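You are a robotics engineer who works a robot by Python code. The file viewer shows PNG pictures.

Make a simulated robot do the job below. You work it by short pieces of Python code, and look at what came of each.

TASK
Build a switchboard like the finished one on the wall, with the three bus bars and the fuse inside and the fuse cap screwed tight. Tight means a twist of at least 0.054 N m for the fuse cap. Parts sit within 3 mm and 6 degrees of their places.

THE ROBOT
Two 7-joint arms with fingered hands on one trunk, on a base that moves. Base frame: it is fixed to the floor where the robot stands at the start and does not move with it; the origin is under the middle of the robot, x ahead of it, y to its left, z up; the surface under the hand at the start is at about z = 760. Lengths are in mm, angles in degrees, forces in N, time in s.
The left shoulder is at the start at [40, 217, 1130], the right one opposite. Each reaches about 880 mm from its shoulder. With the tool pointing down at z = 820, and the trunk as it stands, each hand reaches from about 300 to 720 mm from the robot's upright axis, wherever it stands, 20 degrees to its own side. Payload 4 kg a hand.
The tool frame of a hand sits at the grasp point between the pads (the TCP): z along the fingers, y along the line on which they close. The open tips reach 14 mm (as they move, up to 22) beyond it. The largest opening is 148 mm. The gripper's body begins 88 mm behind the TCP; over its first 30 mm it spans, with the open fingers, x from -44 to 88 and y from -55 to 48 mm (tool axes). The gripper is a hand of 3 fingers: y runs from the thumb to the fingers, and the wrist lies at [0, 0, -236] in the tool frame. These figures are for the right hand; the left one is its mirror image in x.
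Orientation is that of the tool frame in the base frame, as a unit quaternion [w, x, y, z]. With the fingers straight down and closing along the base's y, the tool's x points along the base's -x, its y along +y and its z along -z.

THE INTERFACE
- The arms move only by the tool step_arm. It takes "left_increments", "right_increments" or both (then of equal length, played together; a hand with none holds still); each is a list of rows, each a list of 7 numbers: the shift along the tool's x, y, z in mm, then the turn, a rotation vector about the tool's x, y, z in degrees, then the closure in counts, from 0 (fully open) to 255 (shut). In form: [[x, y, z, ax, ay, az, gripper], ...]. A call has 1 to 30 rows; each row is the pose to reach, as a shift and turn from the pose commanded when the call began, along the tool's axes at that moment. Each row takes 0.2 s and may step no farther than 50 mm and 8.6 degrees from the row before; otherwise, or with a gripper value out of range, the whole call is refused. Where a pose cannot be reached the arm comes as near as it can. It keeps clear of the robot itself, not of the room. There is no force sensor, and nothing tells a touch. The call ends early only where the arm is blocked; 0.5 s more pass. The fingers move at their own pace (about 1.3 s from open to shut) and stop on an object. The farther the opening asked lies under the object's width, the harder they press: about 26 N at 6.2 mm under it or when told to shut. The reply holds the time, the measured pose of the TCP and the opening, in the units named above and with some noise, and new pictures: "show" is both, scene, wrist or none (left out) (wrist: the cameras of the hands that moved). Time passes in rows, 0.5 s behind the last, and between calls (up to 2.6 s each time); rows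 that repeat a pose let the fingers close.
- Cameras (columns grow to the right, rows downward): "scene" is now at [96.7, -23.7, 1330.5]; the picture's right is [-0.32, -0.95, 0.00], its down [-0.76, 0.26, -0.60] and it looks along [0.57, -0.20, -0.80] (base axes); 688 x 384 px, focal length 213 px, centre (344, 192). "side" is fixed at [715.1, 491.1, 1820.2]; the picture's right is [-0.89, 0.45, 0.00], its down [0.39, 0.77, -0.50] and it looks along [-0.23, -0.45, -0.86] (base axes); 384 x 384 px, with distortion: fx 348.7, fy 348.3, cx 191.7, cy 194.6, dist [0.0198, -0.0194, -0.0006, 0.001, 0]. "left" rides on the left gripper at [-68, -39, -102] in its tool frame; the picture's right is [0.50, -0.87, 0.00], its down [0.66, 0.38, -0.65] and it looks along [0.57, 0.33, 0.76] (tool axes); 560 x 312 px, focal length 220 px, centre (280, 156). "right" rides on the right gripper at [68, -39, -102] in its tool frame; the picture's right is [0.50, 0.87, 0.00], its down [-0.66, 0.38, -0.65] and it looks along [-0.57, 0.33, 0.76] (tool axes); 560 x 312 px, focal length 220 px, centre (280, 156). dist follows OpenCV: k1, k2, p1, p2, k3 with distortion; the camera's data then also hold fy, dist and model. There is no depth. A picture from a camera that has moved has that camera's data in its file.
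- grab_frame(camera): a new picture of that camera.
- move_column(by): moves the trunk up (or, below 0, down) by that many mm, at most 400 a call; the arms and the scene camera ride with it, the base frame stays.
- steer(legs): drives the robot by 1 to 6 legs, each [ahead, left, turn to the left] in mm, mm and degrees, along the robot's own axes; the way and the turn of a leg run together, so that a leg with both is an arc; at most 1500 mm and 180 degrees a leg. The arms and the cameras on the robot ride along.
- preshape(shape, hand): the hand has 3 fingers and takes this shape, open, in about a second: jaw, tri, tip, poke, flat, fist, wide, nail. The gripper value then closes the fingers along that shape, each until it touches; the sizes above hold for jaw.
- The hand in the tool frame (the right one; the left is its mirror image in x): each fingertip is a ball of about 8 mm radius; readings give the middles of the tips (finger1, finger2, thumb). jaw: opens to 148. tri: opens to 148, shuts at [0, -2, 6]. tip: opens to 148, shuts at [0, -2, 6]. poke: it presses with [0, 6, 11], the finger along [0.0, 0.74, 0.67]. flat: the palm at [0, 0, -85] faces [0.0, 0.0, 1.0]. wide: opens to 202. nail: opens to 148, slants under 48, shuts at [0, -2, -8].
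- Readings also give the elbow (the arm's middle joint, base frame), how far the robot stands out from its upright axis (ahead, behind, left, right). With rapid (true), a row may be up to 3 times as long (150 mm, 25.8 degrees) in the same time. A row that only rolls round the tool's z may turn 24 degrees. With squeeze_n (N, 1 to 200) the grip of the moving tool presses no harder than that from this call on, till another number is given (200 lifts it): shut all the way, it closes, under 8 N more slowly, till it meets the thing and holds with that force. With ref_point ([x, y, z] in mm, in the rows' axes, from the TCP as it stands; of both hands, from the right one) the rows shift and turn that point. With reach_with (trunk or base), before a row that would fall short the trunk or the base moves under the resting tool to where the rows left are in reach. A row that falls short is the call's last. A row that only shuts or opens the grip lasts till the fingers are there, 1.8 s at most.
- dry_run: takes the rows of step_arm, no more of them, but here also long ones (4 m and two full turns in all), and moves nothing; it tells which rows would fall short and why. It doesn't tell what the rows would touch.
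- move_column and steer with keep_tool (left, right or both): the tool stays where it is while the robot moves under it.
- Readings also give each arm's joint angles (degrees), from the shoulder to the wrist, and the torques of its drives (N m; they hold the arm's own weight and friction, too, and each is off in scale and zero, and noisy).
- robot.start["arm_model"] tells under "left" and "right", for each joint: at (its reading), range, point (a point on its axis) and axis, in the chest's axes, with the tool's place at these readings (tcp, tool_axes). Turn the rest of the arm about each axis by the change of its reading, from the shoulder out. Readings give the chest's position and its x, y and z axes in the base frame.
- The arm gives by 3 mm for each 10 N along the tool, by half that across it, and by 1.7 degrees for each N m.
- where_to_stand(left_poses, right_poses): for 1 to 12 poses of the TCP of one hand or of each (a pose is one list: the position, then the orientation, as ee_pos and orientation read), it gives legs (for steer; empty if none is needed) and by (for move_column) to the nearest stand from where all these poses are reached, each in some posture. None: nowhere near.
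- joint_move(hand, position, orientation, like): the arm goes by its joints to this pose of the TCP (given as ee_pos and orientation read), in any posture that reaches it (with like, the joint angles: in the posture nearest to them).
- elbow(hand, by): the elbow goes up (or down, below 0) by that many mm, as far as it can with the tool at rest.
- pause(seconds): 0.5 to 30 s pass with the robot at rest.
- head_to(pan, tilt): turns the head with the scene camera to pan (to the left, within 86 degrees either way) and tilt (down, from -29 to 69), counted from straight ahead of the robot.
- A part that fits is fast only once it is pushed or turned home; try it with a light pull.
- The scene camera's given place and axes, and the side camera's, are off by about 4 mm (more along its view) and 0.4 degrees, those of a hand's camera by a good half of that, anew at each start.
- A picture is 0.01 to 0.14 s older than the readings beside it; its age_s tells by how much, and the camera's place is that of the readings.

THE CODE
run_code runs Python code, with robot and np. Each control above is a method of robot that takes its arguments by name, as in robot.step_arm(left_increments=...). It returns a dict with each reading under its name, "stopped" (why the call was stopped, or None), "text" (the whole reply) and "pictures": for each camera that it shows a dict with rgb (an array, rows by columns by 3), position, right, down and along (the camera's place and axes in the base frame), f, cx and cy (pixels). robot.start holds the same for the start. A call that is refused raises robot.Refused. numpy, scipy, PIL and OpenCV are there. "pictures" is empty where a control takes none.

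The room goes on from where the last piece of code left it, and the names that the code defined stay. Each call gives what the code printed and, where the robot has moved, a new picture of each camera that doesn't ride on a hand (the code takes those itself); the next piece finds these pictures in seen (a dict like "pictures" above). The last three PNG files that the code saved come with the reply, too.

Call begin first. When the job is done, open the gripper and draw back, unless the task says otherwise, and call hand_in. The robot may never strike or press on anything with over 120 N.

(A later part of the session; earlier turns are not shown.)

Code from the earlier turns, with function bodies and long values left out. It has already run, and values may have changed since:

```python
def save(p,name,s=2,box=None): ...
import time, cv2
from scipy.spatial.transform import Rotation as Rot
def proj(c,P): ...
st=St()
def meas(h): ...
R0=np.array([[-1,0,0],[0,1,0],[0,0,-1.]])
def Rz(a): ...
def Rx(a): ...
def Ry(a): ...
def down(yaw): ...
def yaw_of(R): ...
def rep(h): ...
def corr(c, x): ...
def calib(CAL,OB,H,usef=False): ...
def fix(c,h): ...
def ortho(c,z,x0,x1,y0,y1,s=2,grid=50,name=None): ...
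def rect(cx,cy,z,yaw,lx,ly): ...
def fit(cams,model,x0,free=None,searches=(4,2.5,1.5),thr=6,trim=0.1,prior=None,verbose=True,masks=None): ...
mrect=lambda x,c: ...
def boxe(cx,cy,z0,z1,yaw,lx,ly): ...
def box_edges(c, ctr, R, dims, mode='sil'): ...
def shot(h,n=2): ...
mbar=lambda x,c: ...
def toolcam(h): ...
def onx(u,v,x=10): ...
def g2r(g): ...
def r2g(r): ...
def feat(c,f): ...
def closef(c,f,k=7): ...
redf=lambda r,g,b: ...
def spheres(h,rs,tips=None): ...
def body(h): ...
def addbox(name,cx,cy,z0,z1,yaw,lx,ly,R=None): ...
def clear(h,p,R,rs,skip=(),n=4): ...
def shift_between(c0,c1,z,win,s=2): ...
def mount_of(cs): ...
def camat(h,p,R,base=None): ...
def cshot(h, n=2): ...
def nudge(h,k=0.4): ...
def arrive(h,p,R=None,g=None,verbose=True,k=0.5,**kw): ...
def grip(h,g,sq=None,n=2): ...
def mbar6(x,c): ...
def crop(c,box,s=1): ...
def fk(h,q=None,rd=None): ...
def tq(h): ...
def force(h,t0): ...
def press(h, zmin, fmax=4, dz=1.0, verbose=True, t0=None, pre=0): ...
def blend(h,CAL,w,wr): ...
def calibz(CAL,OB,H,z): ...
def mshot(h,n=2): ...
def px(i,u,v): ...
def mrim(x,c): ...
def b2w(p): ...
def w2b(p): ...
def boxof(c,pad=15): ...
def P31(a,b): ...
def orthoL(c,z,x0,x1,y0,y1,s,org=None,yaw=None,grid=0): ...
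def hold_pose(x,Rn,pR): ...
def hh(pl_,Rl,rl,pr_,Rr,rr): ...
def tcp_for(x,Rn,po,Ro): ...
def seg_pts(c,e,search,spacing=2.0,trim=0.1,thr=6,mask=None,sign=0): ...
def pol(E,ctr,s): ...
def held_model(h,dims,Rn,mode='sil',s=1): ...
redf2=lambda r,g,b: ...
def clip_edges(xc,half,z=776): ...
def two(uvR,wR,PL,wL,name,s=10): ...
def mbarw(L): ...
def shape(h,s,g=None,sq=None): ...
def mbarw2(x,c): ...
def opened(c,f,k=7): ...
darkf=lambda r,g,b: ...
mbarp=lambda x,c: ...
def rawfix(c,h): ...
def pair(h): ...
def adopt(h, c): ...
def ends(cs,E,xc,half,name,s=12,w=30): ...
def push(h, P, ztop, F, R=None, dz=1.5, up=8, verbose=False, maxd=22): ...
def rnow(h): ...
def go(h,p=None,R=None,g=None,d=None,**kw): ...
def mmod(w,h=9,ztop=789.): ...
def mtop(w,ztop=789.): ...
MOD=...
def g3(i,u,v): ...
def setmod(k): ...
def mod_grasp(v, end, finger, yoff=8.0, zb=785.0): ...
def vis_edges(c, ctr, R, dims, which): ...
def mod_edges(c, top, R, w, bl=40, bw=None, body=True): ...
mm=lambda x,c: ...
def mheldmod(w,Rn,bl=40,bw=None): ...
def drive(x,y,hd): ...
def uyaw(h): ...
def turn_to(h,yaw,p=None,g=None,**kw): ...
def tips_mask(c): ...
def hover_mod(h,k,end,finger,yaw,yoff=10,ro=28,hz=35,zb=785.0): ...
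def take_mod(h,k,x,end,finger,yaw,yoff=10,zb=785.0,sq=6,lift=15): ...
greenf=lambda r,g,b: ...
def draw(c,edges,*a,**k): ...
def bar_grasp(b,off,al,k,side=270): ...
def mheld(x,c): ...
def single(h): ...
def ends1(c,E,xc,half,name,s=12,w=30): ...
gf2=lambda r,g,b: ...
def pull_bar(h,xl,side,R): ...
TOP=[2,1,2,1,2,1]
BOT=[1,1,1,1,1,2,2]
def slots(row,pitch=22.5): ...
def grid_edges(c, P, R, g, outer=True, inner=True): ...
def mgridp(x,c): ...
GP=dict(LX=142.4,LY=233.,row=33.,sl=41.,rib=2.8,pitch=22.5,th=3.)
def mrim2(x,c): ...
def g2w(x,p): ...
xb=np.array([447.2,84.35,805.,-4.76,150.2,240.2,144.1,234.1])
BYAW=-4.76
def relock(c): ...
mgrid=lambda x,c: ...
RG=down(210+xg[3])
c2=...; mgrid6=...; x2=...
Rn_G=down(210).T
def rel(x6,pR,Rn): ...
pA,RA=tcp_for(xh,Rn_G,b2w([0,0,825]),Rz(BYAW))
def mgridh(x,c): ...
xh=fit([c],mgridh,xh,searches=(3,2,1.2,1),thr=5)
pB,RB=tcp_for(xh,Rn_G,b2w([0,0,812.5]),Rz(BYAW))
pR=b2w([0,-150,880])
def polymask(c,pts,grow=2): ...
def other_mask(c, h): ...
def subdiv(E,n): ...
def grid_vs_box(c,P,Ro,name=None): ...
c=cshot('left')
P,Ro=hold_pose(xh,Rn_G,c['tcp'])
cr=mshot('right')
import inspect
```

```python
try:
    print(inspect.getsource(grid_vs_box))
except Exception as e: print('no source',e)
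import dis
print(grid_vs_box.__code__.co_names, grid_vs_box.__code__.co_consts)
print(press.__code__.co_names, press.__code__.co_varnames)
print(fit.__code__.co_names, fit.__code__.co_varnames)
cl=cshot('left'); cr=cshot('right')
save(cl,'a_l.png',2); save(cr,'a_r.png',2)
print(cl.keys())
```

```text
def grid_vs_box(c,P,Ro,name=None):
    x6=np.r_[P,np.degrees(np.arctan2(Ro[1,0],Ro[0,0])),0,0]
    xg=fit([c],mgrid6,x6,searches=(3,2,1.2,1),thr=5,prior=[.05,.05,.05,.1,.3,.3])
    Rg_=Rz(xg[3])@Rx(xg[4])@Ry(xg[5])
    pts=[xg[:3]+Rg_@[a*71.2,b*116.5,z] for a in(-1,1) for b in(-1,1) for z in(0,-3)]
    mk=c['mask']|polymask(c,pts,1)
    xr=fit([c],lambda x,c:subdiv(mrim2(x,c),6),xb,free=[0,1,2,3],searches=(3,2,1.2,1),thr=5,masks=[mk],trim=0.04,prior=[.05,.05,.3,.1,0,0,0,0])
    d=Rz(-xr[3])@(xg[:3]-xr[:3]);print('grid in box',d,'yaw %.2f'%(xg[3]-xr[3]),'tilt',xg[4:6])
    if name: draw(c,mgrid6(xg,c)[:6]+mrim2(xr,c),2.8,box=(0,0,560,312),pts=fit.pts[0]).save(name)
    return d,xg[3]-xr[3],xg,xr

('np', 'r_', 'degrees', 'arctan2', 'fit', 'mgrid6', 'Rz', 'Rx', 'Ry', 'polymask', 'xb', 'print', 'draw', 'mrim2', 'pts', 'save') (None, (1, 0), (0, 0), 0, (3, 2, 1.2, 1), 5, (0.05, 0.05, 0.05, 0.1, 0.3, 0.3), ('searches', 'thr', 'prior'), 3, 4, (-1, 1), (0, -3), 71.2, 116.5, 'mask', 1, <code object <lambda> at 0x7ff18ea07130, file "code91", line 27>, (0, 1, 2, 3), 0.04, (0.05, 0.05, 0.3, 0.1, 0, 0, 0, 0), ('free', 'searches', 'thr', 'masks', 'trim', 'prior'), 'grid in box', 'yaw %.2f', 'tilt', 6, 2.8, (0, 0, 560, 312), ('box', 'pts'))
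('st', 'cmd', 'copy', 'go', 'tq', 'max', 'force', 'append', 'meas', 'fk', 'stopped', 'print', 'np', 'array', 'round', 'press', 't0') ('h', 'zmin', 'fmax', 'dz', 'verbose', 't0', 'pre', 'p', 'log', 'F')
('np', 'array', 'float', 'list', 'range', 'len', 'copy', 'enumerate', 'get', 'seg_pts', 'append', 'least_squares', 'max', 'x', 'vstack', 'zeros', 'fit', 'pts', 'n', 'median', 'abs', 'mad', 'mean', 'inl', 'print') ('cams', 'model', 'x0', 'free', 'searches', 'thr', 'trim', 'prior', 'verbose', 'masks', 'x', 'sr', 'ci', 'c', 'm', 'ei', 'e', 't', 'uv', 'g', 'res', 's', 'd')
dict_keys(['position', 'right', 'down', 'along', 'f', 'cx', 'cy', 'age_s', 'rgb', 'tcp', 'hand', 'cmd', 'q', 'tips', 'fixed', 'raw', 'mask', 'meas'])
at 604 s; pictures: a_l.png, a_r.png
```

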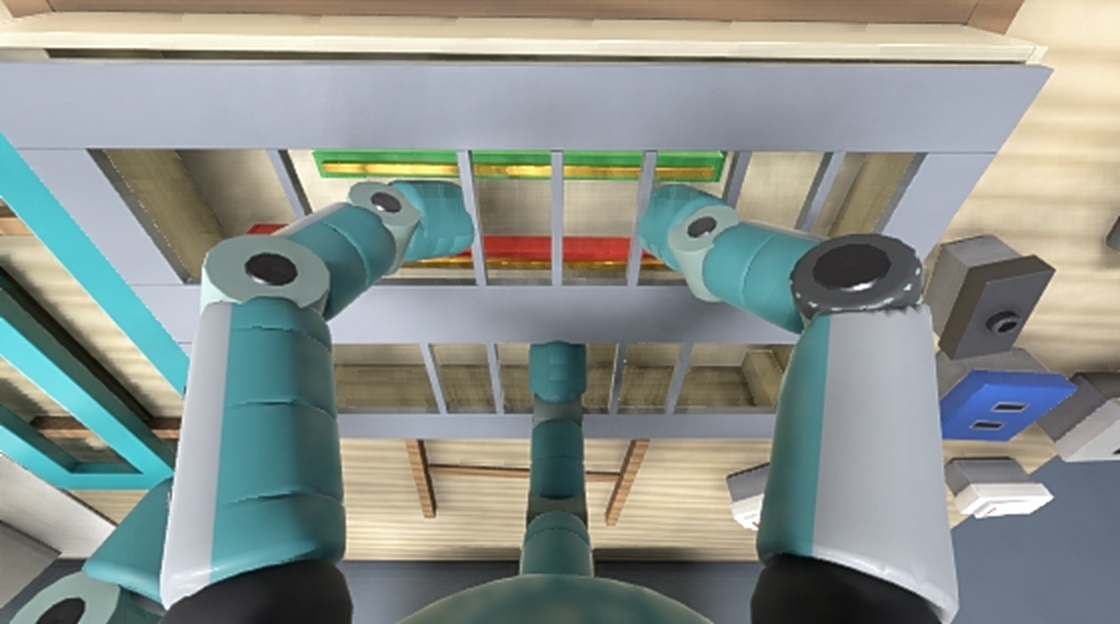

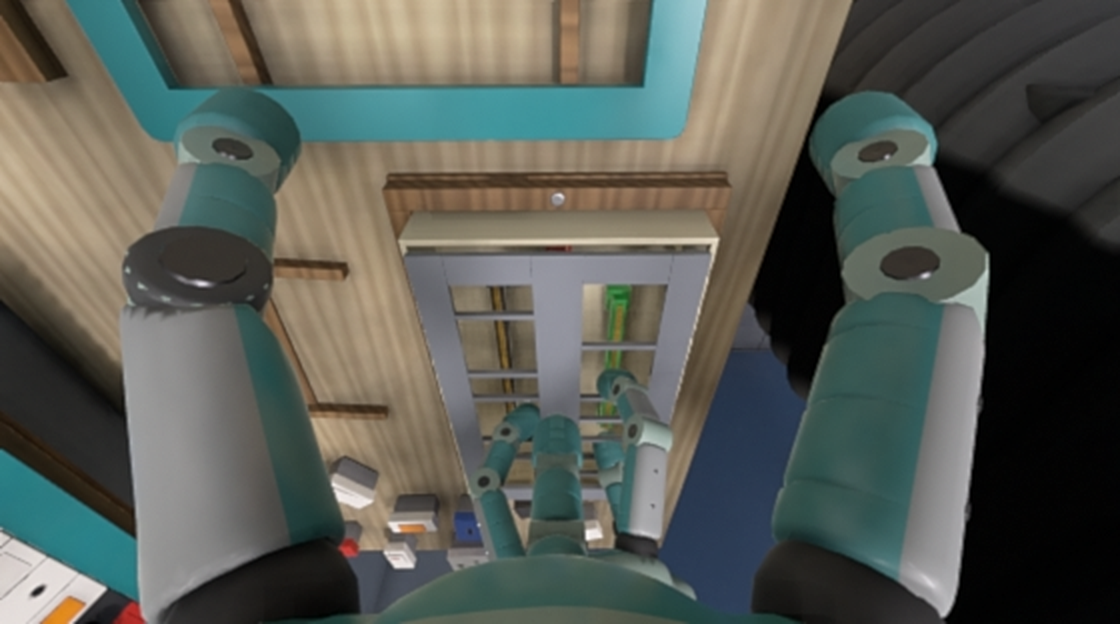

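```python
def joint_gb(cl,cr,P,Ro,name=None):
    x6=np.r_[P,np.degrees(np.arctan2(Ro[1,0],Ro[0,0])),0,0]
    cams=[];masks=[]
    for i,c in enumerate((cl,cr)):
        xg=fit([c],mgrid6,x6,searches=(3,2,1.2,1),thr=5,prior=[.05,.05,.05,.1,.3,.3],verbose=False,masks=[c['mask']|(other_mask(c,'left') if i else False)])
        Rg_=Rz(xg[3])@Rx(xg[4])@Ry(xg[5])
        pts=[xg[:3]+Rg_@[a*71.2,b*116.5,z] for a in(-1,1) for b in(-1,1) for z in(0,-3)]
        m0=c['mask']|(other_mask(c,'left') if i else False)
        a=dict(c);a['role']=('g',i);b=dict(c);b['role']=('r',i);cams+=[a,b];masks+=[m0,m0|polymask(c,pts,1)]
    def model(x,c):
        r,i=c['role'];o=x[6+6*i:12+6*i];Rr=Rot.from_rotvec(np.radians(o[3:])).as_matrix();ctr=xb[:3]
        E=mgrid6(x[:6],c) if r=='g' else subdiv(mrim2(xb,c),6)
        return [(ctr+o[:3]+Rr@(e[0]-ctr),ctr+o[:3]+Rr@(e[1]-ctr)) for e in E]
    x=fit(cams,model,np.r_[x6,np.zeros(12)],searches=(3,2,1.2,1),thr=5,trim=0.05,masks=masks,prior=[.05,.05,.3,.1,.5,.5]+[.3,.3,.5,1,1,1]*2)
    d=Rz(-xb[3])@(x[:3]-xb[:3]);print('grid in box',d,'yaw %.2f'%(x[3]-xb[3]),'tilt',x[4:6])
    if name:
        ims=[]
        for i in(0,1):
            ims.append(draw(cams[2*i],model(x,cams[2*i])[:6]+model(x,cams[2*i+1]),2.5,box=(0,0,560,312),pts=fit.pts[2*i+1]))
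        ims[0].save('a.png');ims[1].save('b.png')
    return x,d
P,Ro=hold_pose(xh,Rn_G,st.cmd['left']);print(P,yaw_of(Ro@R0))
xj,d=joint_gb(cl,cr,P,Ro,'a')
```

```text
[447.2   84.35 812.5 ] -4.760000000000001
fit [445.67  83.47 814.27  -4.46  -0.26   0.56   0.85   1.16  -1.9    0.12  -0.32  -0.18   0.36  -2.13  -0.8   -0.66   0.35   0.37] n 2046 mad 0.13 inl 0.97
grid in box [-1.45 -1.    9.27] yaw 0.30 tilt [-0.26  0.56]
at 604 s; pictures: a.png, b.png
```

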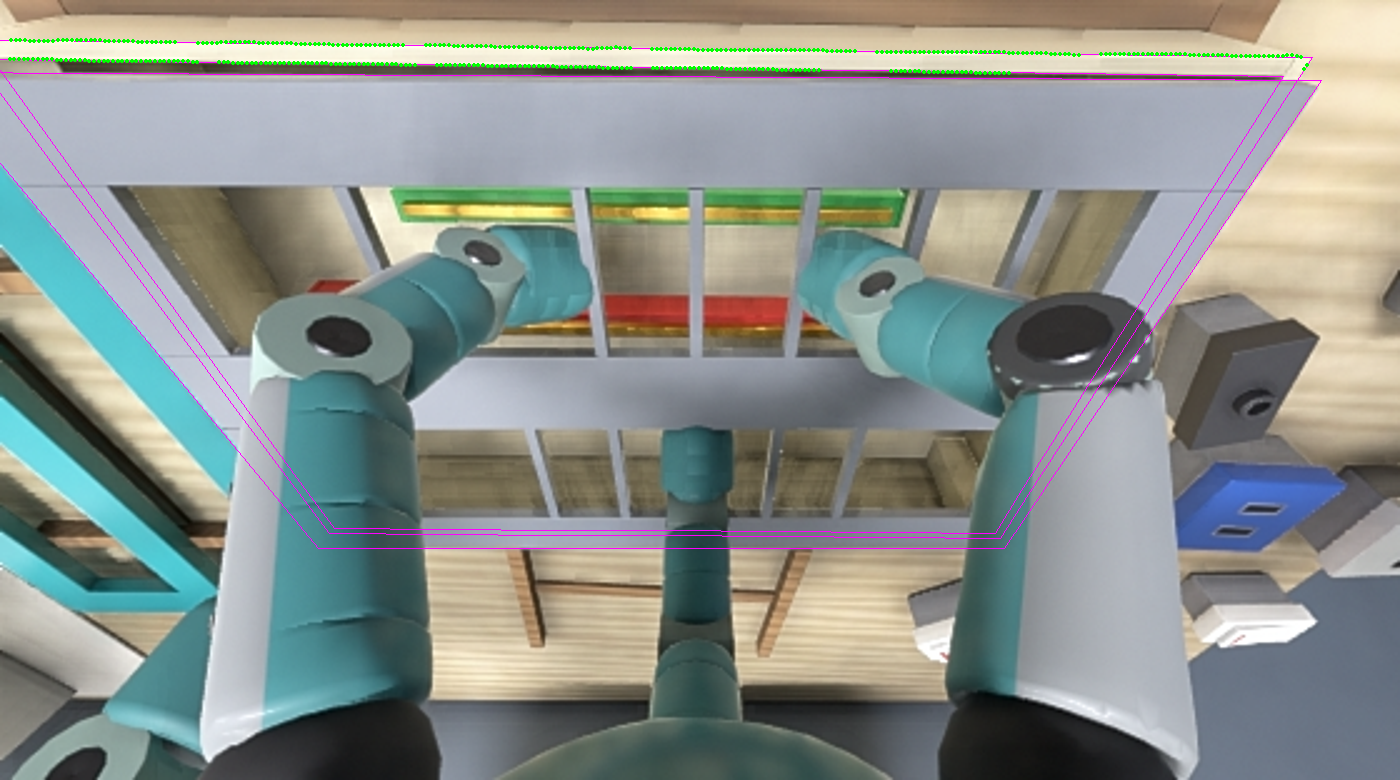

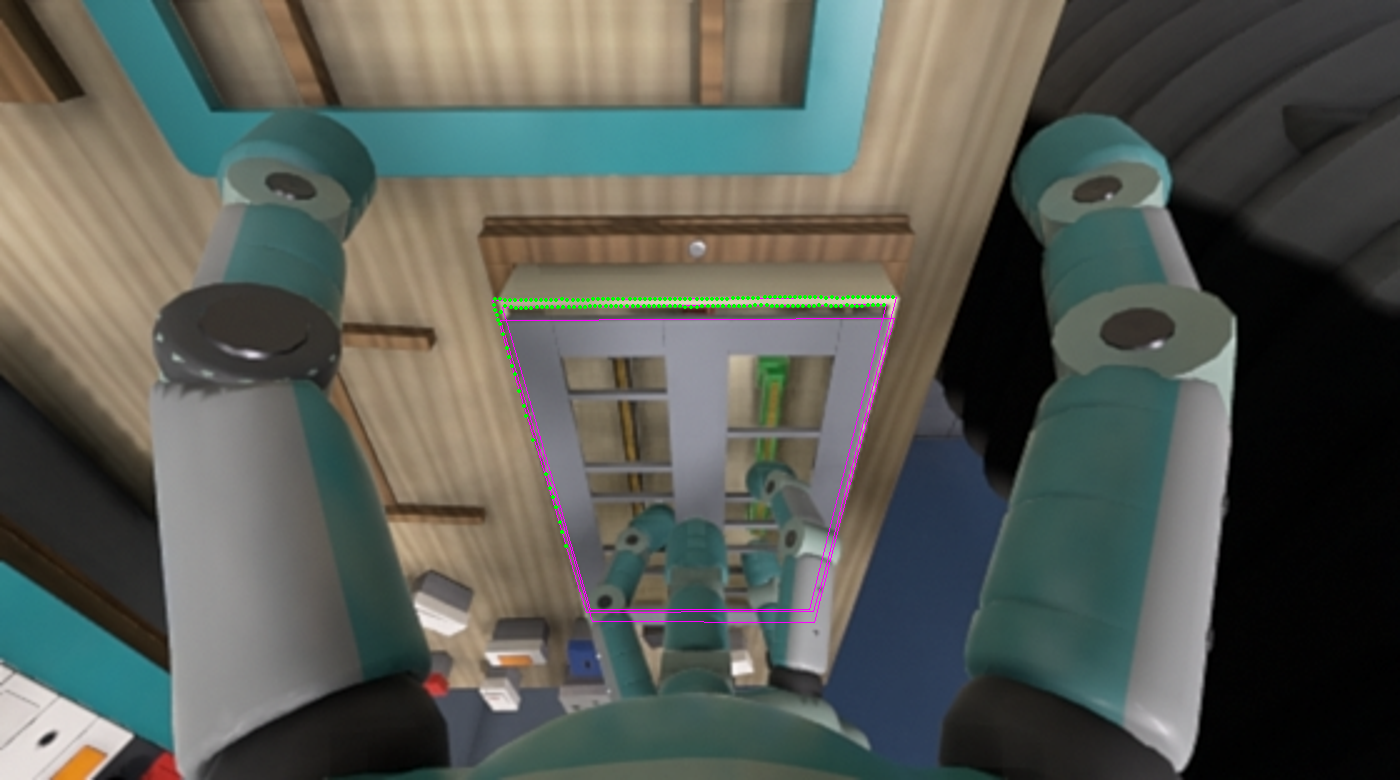

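```python
def move_about(h,ctr,d,dyaw=0,rx=0,ry=0,**kw):
    p,R=st.cmd[h];Rr=Rz(dyaw)@Rx(rx)@Ry(ry);ctr=np.asarray(ctr,float)
    kw.setdefault('verbose',False);kw.setdefault('hold',2)
    return go(h,ctr+Rr@(p-ctr)+np.asarray(d,float),Rr@R,**kw)
P,Ro=hold_pose(xh,Rn_G,st.cmd['left'])
move_about('left',P,Rz(BYAW)@[1.2,1.0,-3],-0.33,0.1,-0.3)
rep('left')
cl=cshot('left'); cr=cshot('right')
P,Ro=hold_pose(xh,Rn_G,st.cmd['left']);print(P)
xj,d=joint_gb(cl,cr,P,Ro,'a')
```

```text
left t605 p [435.7  96.8 812.3] err [ 0.22 -0.75 -0.24] aerr [-0.13 -0.02  0.04] yaw -154.6 w 52.4 q [70, 22, -80, 119, -151, 126, 166]
[448.48  85.25 809.5 ]
fit [448.35  82.29 811.44  -4.75   0.76   0.45   0.38   3.07  -2.21  -0.78  -0.28  -0.18  -0.41   0.9   -0.89  -0.95   0.15   0.23] n 2294 mad 0.13 inl 0.99
grid in box [ 1.32 -1.96  6.44] yaw 0.01 tilt [0.76 0.45]
at 605 s; pictures: scene, side, a.png, b.png
```

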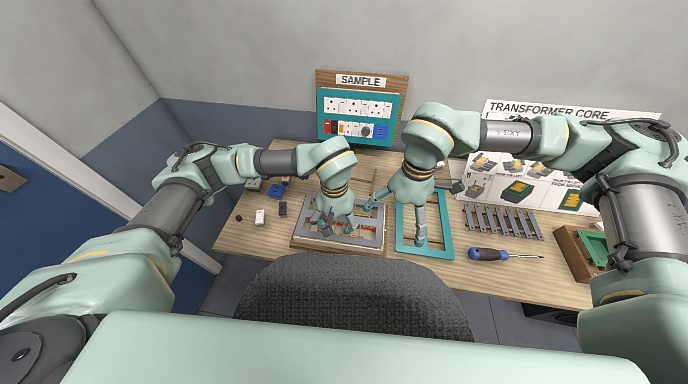

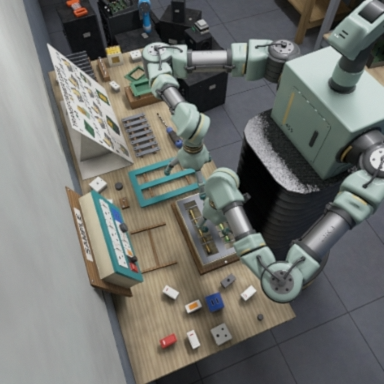

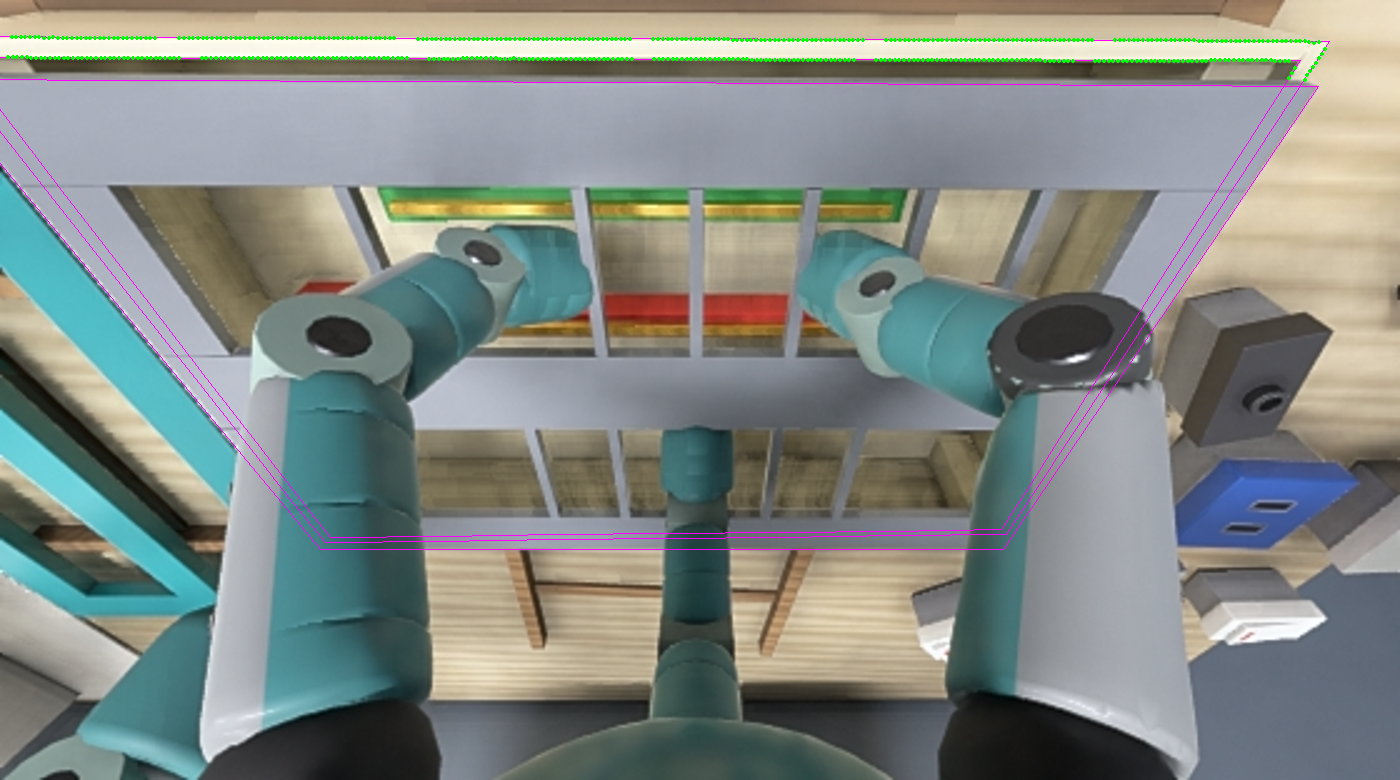

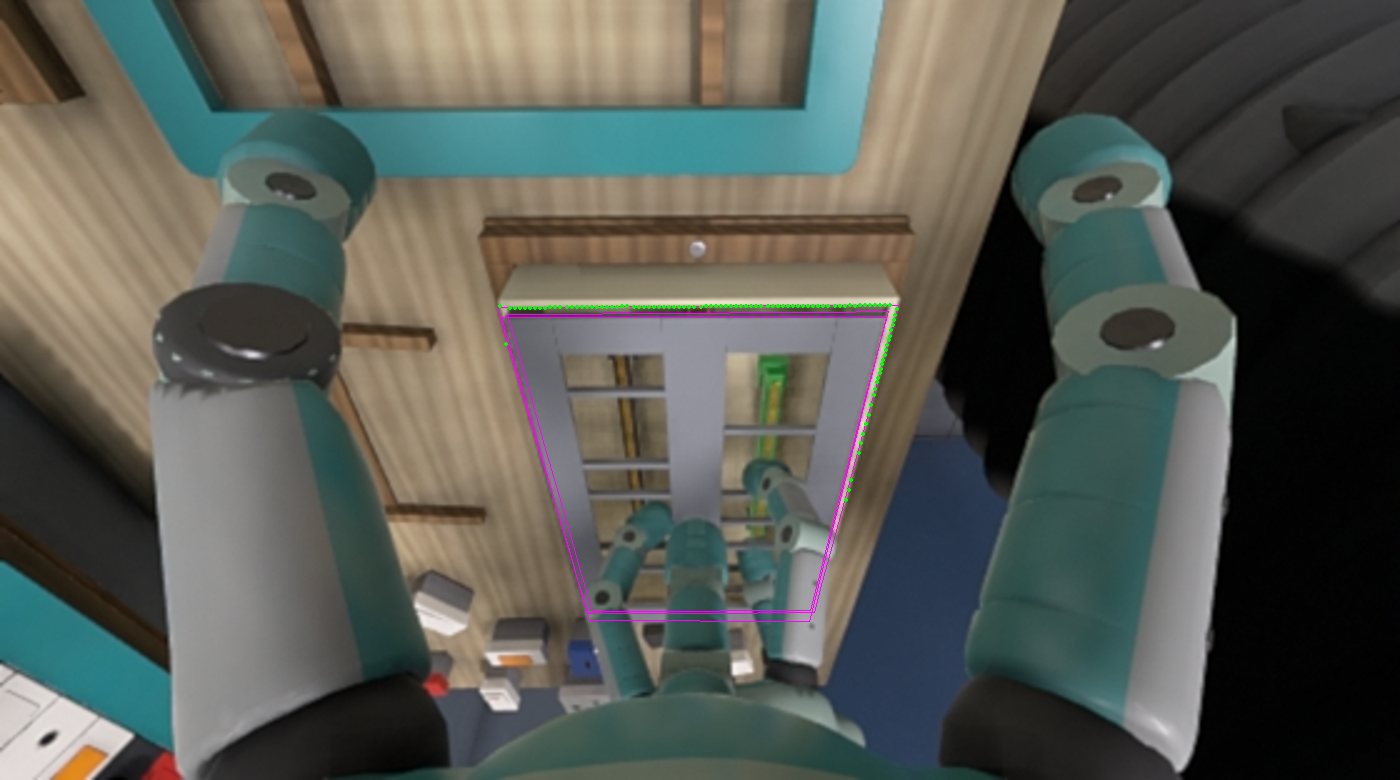

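```python
def rim_pol(x):
    o=rect(x[0],x[1],x[2],x[3],x[4],x[5]);i=rect(x[0],x[1],x[2],x[3],x[6],x[7])
    return o,i
def joint_gb(cl,cr,P,Ro,name=None,off=None,pz=.3,poff=None):
    x6=np.r_[P,np.degrees(np.arctan2(Ro[1,0],Ro[0,0])),0,0]
    cams=[];masks=[]
    for i,c in enumerate((cl,cr)):
        m0=c['mask']|(other_mask(c,'left') if i else False)
        xg=fit([c],mgrid6,x6,searches=(3,2,1.2,1),thr=5,prior=[.05,.05,.05,.1,.3,.3],verbose=False,masks=[m0])
        print('single grid',xg)
        Rg_=Rz(xg[3])@Rx(xg[4])@Ry(xg[5])
        pts=[xg[:3]+Rg_@[a*71.2,b*116.5,z] for a in(-1,1) for b in(-1,1) for z in(0,-3)]
        a=dict(c);a['role']=('g',i);b=dict(c);b['role']=('r',i);cams+=[a,b];masks+=[m0,m0|polymask(c,pts,1)]
    def model(x,c):
        r,i=c['role'];o=x[6+6*i:12+6*i];Rr=Rot.from_rotvec(np.radians(o[3:])).as_matrix();ctr=xb[:3]
        T=lambda p:ctr+o[:3]+Rr@(p-ctr)
        if r=='g': return [(T(e[0]),T(e[1])) for e in mgrid6(x[:6],c)]
        O,I=rim_pol(xb)
        return [(T(e[0]),T(e[1]),(ctr,1)) for e in subdiv(O,6)]+[(T(e[0]),T(e[1]),(ctr,-1)) for e in subdiv(I,6)]
    x=fit(cams,model,np.r_[x6,np.zeros(12) if off is None else off],searches=(3,2,1.2,1),thr=5,trim=0.05,masks=masks,prior=[.05,.05,pz,.1,.5,.5]+([.3,.3,.5,1,1,1]*2 if poff is None else poff))
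    d=Rz(-xb[3])@(x[:3]-xb[:3]);print('grid in box',d,'yaw %.2f'%(x[3]-xb[3]),'tilt',x[4:6])
    if name:
        for i,n in((0,'a.png'),(1,'b.png')):
            draw(cams[2*i],model(x,cams[2*i])[:6]+model(x,cams[2*i+1]),2.5 if i==0 else 6,box=(0,0,560,312) if i==0 else (180,80,380,260),pts=fit.pts[2*i+1]).save(n)
    return x,d
xj,d=joint_gb(cl,cr,P,Ro,'a')
xj2,d=joint_gb(cl,cr,P,Ro,None,pz=10)
```

```text
single grid [448.69  85.45 809.28  -4.93   0.     0.09]
single grid [447.96  83.39 810.55  -4.52  -0.14   0.49]
fit [448.73  84.92 810.71  -4.88  -0.03   0.18  -0.03   0.53  -1.44   0.03  -0.08  -0.04  -0.79  -1.7   -0.09  -0.17   0.25   0.31] n 2385 mad 0.14 inl 0.99
grid in box [1.48 0.7  5.71] yaw -0.12 tilt [-0.03  0.18]
single grid [448.69  85.45 809.28  -4.93   0.     0.09]
single grid [447.96  83.39 810.55  -4.52  -0.14   0.49]
fit [448.73  84.93 810.69  -4.88  -0.03   0.19  -0.03   0.52  -1.42   0.03  -0.09  -0.04  -0.79  -1.71  -0.08  -0.17   0.25   0.31] n 2385 mad 0.14 inl 0.99
grid in box [1.48 0.71 5.69] yaw -0.12 tilt [-0.03  0.19]
at 605 s; pictures: a.png, b.png
```

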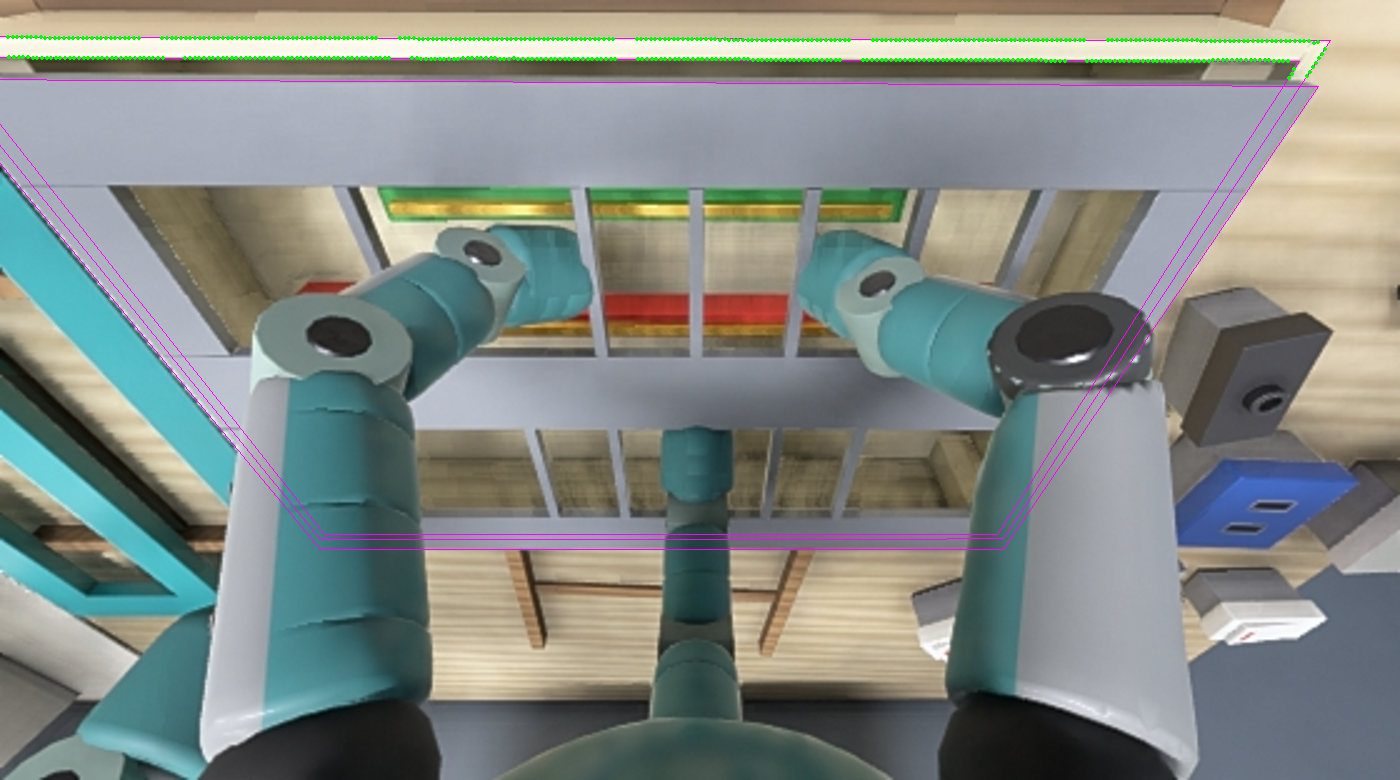

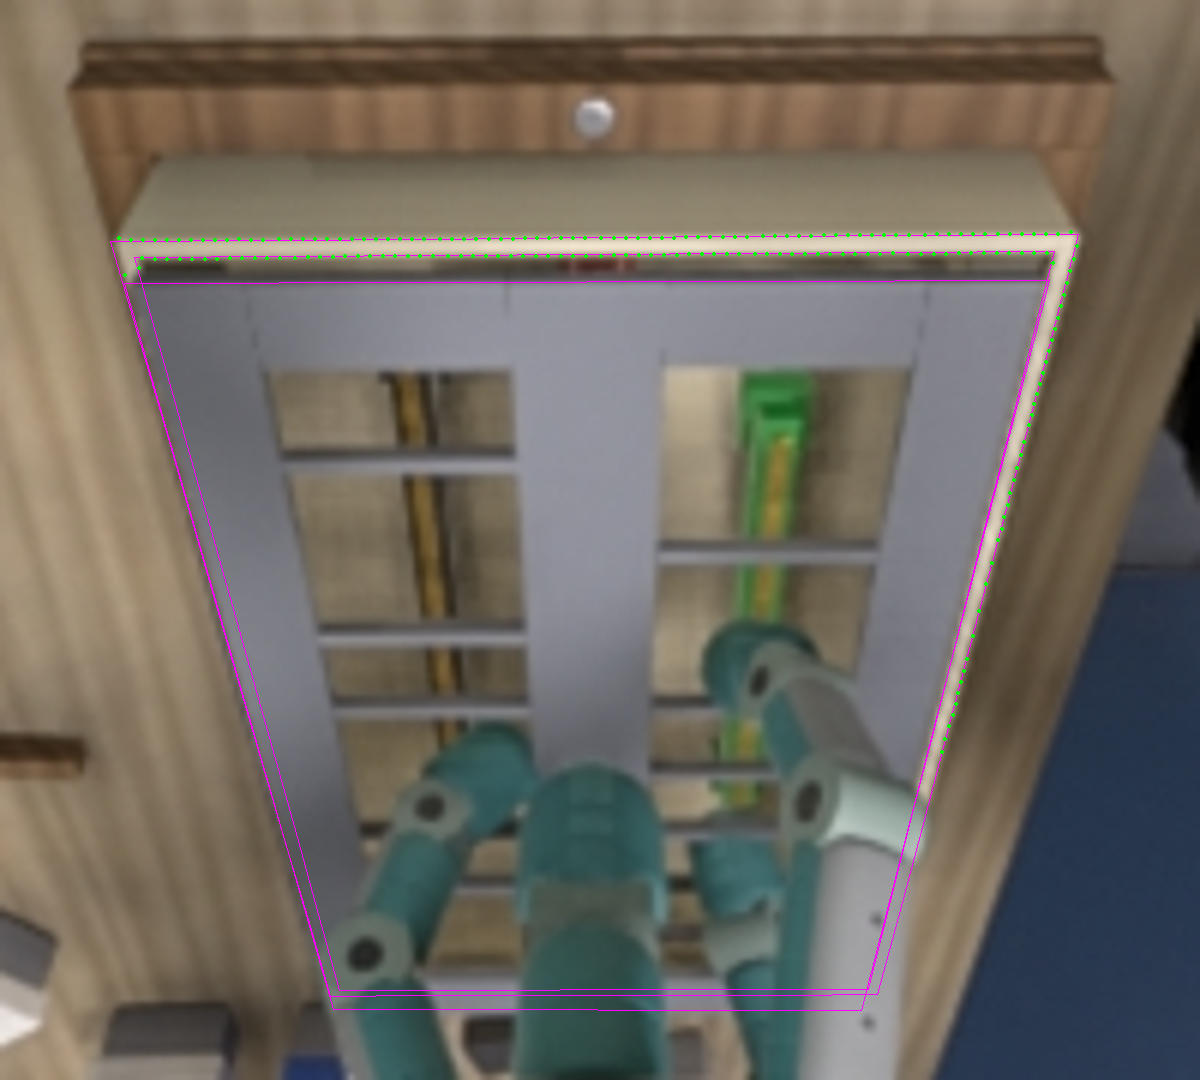

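```python
P,Ro=hold_pose(xh,Rn_G,st.cmd['left'])
move_about('left',P,Rz(BYAW)@[-1.3,-0.6,-1],0.08,0,0)
cl=cshot('left'); cr=cshot('right')
P,Ro=hold_pose(xh,Rn_G,st.cmd['left']);print(P)
xj,d=joint_gb(cl,cr,P,Ro,'a',off=xj[6:])
```

```text
[447.13  84.76 808.5 ]
single grid [447.36  84.99 808.83  -4.8    0.26  -0.4 ]
single grid [447.62  82.65 810.31  -4.87   0.04  -0.76]
fit [446.55  79.2  814.04  -4.74   0.6    0.23   0.91   5.71  -5.24  -0.38  -0.58  -0.06  -0.48  -1.8    1.08   0.35   0.21   0.25] n 2277 mad 0.14 inl 0.97
grid in box [-0.22 -5.18  9.04] yaw 0.02 tilt [0.6  0.23]
at 606 s; pictures: scene, side, a.png, b.png
```

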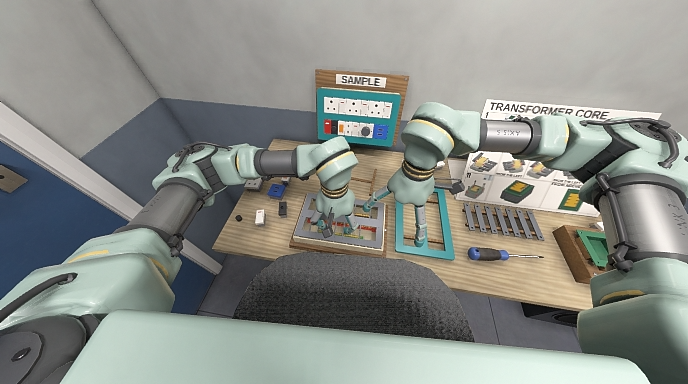

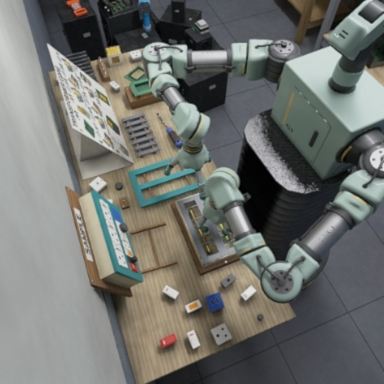

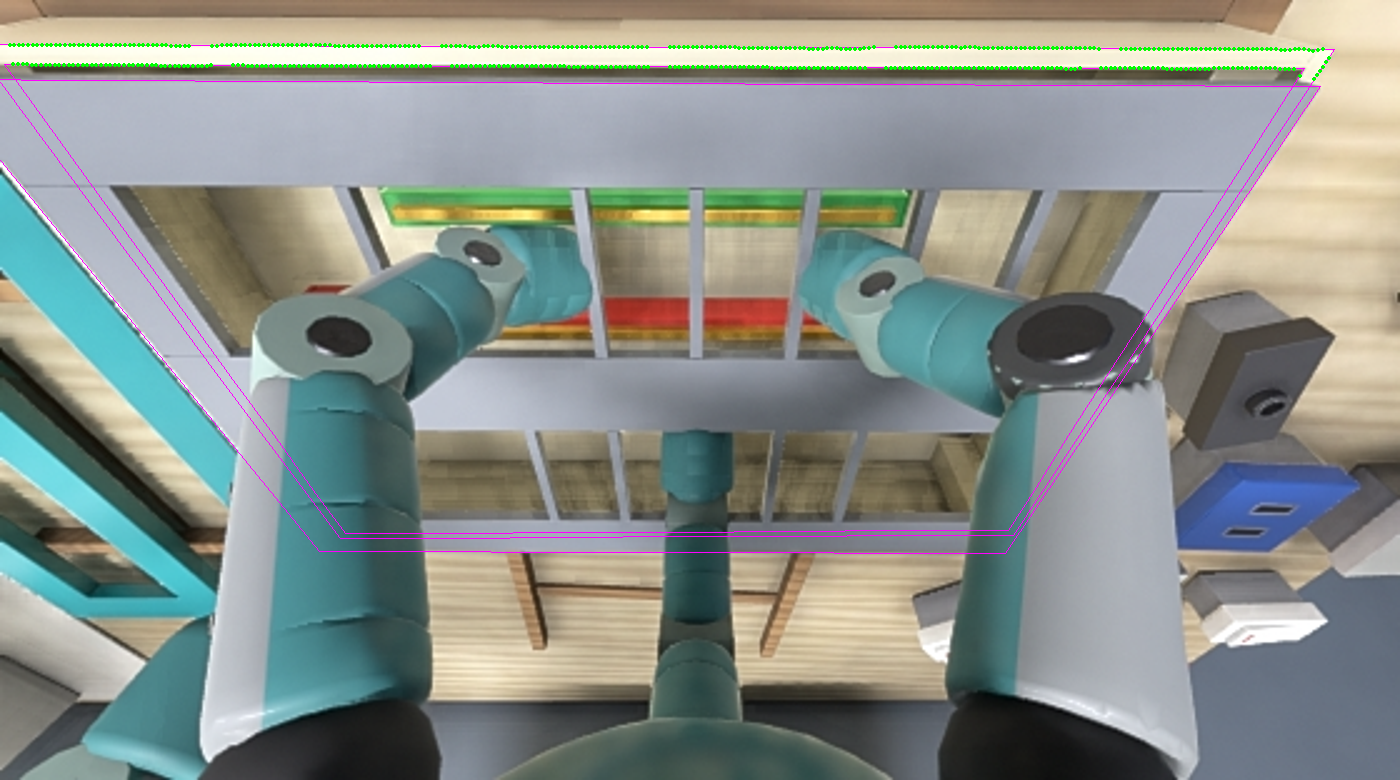

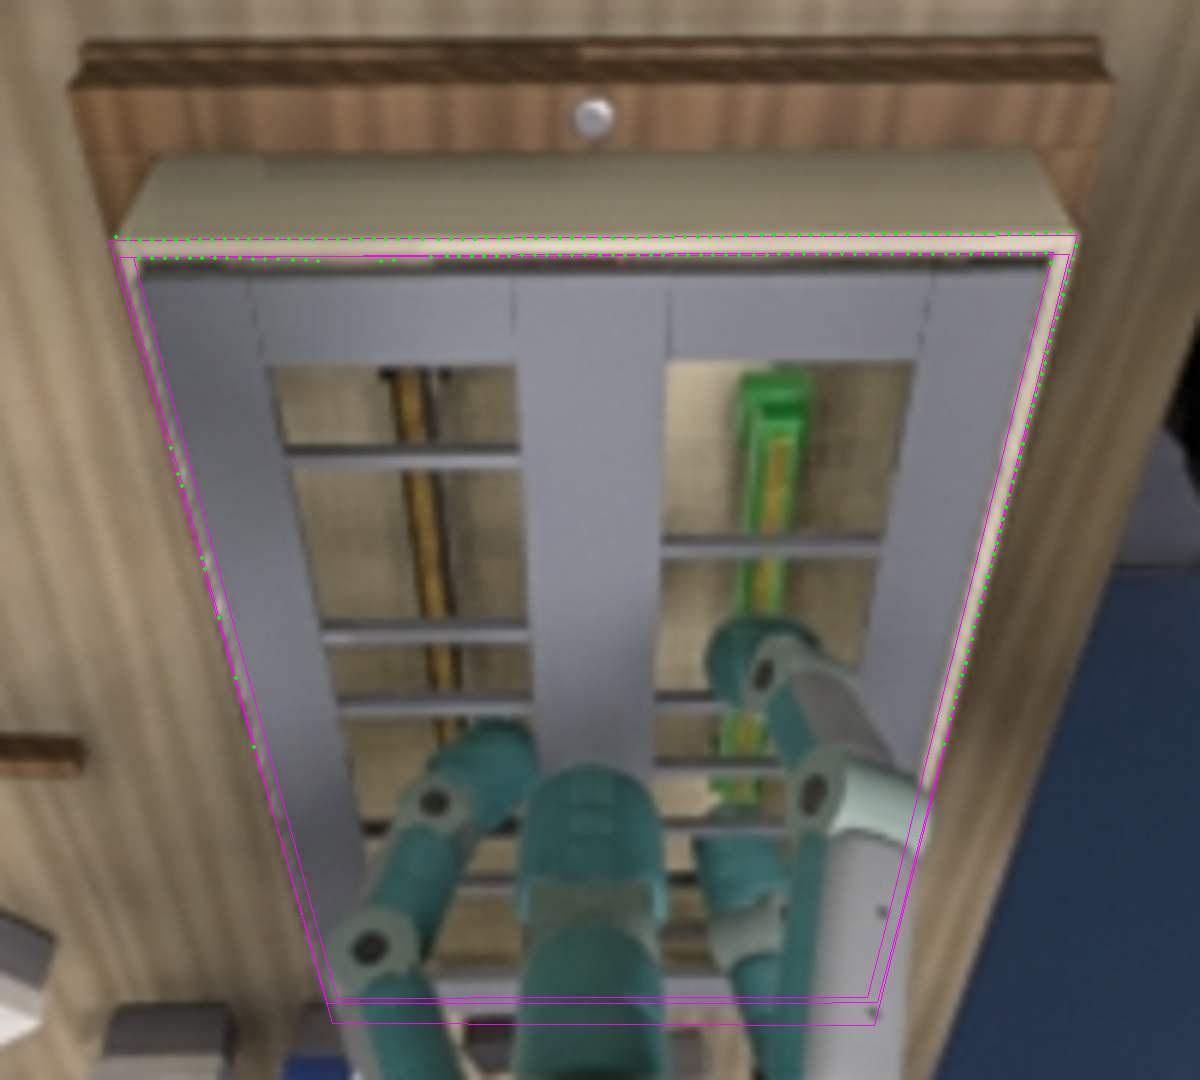

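```python
P,Ro=hold_pose(xh,Rn_G,st.cmd['left'])
move_about('left',P,Rz(BYAW)@[-0.7,0,0.3])
L=press('left',st.cmd['left'][0][2]-2.5,3,dz=0.8)
cl=cshot('left'); cr=cshot('right')
P,Ro=hold_pose(xh,Rn_G,st.cmd['left']);print(P)
x6=np.r_[P,BYAW,0,0]
for c in (cl,cr): fit([c],mgrid6,x6,searches=(3,2,1.2,1),thr=5,prior=[.05,.05,.05,.1,.3,.3])
save(cl,'a.png',2.5); save(cr,'b.png',6,box=(180,80,380,260))
```

```text
cmd z, read z, fk z, F
 [[810.2 811.1 813.3   0.2   0.1   0.3]
 [809.4 811.4 812.2   0.6   0.8   1. ]
 [809.3 811.3 812.1   0.7   1.    1. ]]
[446.44  84.82 806.3 ]
fit [445.43  85.13 807.    -4.64   0.7   -0.09] n 1004 mad 0.18 inl 0.95
fit [444.77  78.73 811.27  -4.64   0.28   0.12] n 507 mad 0.17 inl 0.94
at 608 s; pictures: scene, side, a.png, b.png
```

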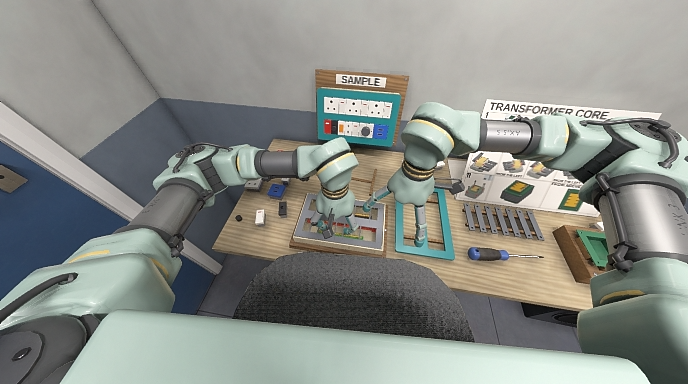

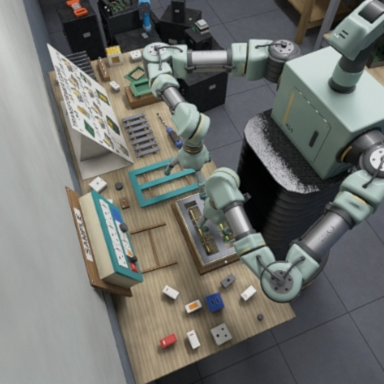

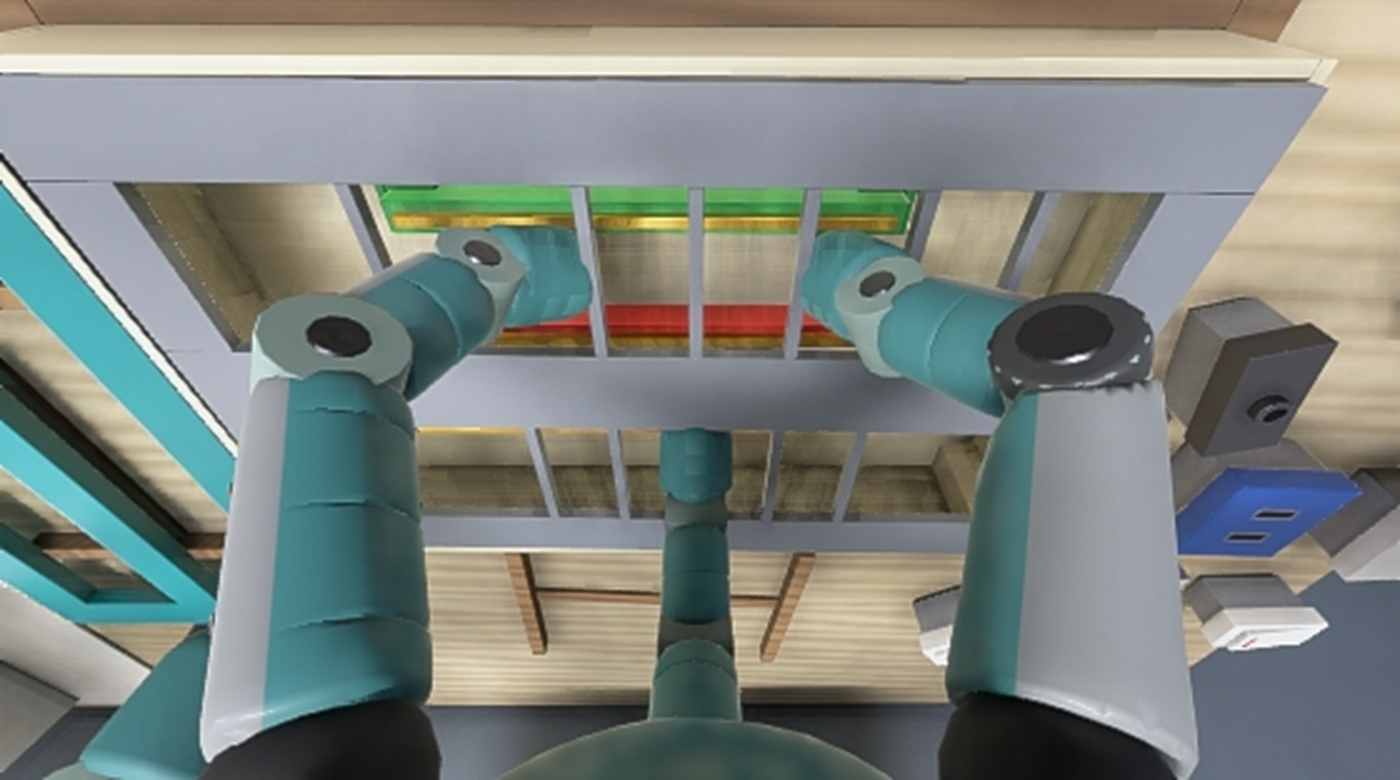

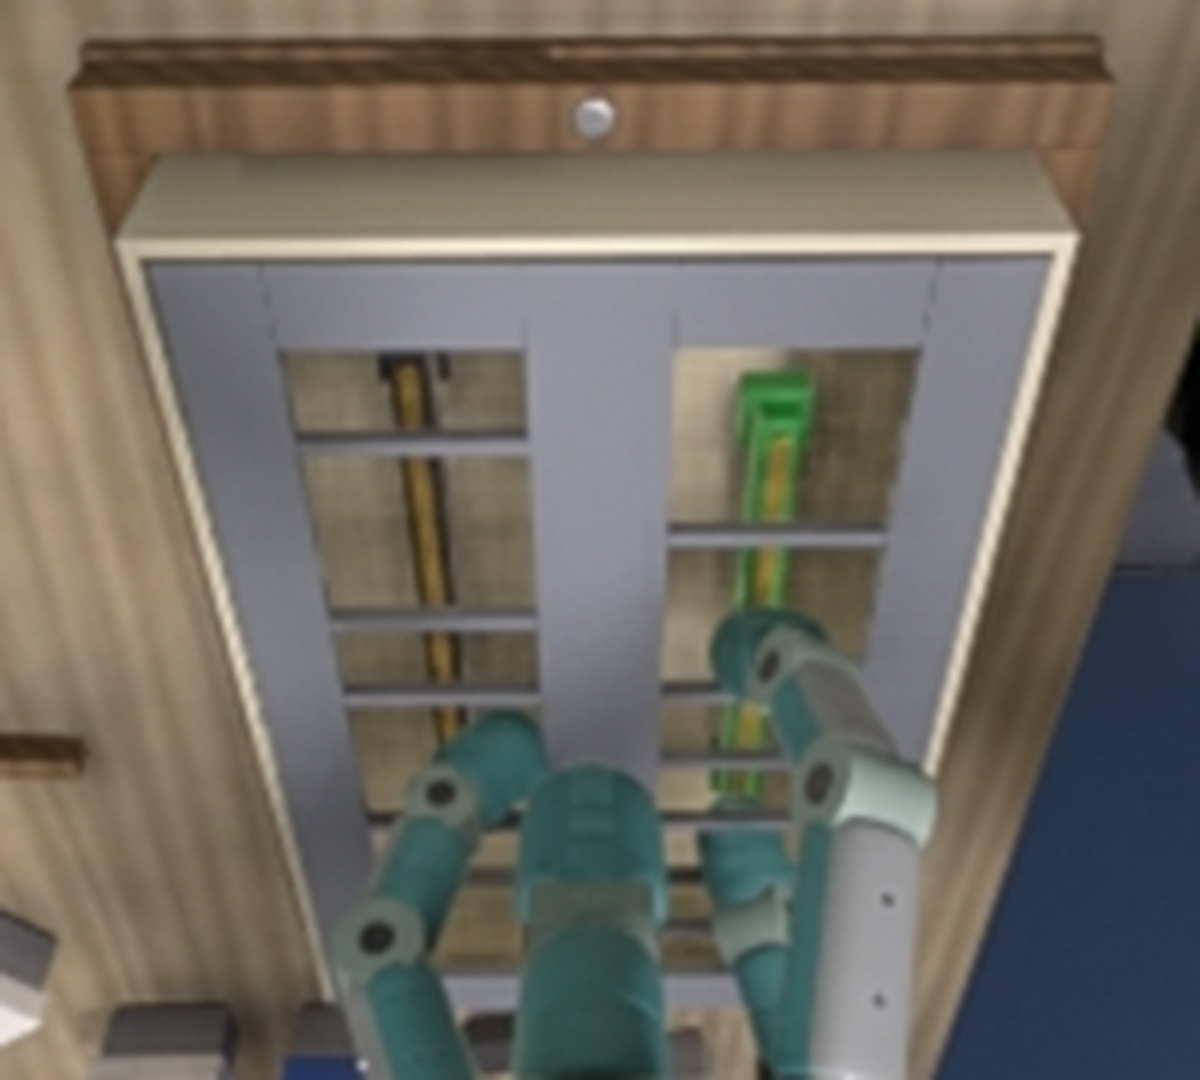

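```python
P,Ro=hold_pose(xh,Rn_G,st.cmd['left'])
move_about('left',P,Rz(BYAW)@[0,-1.0,0])
print(force('left',press.t0))
cl=cshot('left')
P,Ro=hold_pose(xh,Rn_G,st.cmd['left']);print(P)
x6=np.r_[P,BYAW,0,0]
fit([cl],mgrid6,x6,searches=(3,2,1.2,1),thr=5,prior=[.05,.05,.05,.1,.3,.3])
save(cl,'a.png',2.5)
```

```text
[0.77 0.72 0.8 ]
[446.35  83.82 806.3 ]
fit [445.4   84.13 807.    -4.62   0.72  -0.1 ] n 1030 mad 0.16 inl 0.94
at 609 s; pictures: scene, side, a.png
```

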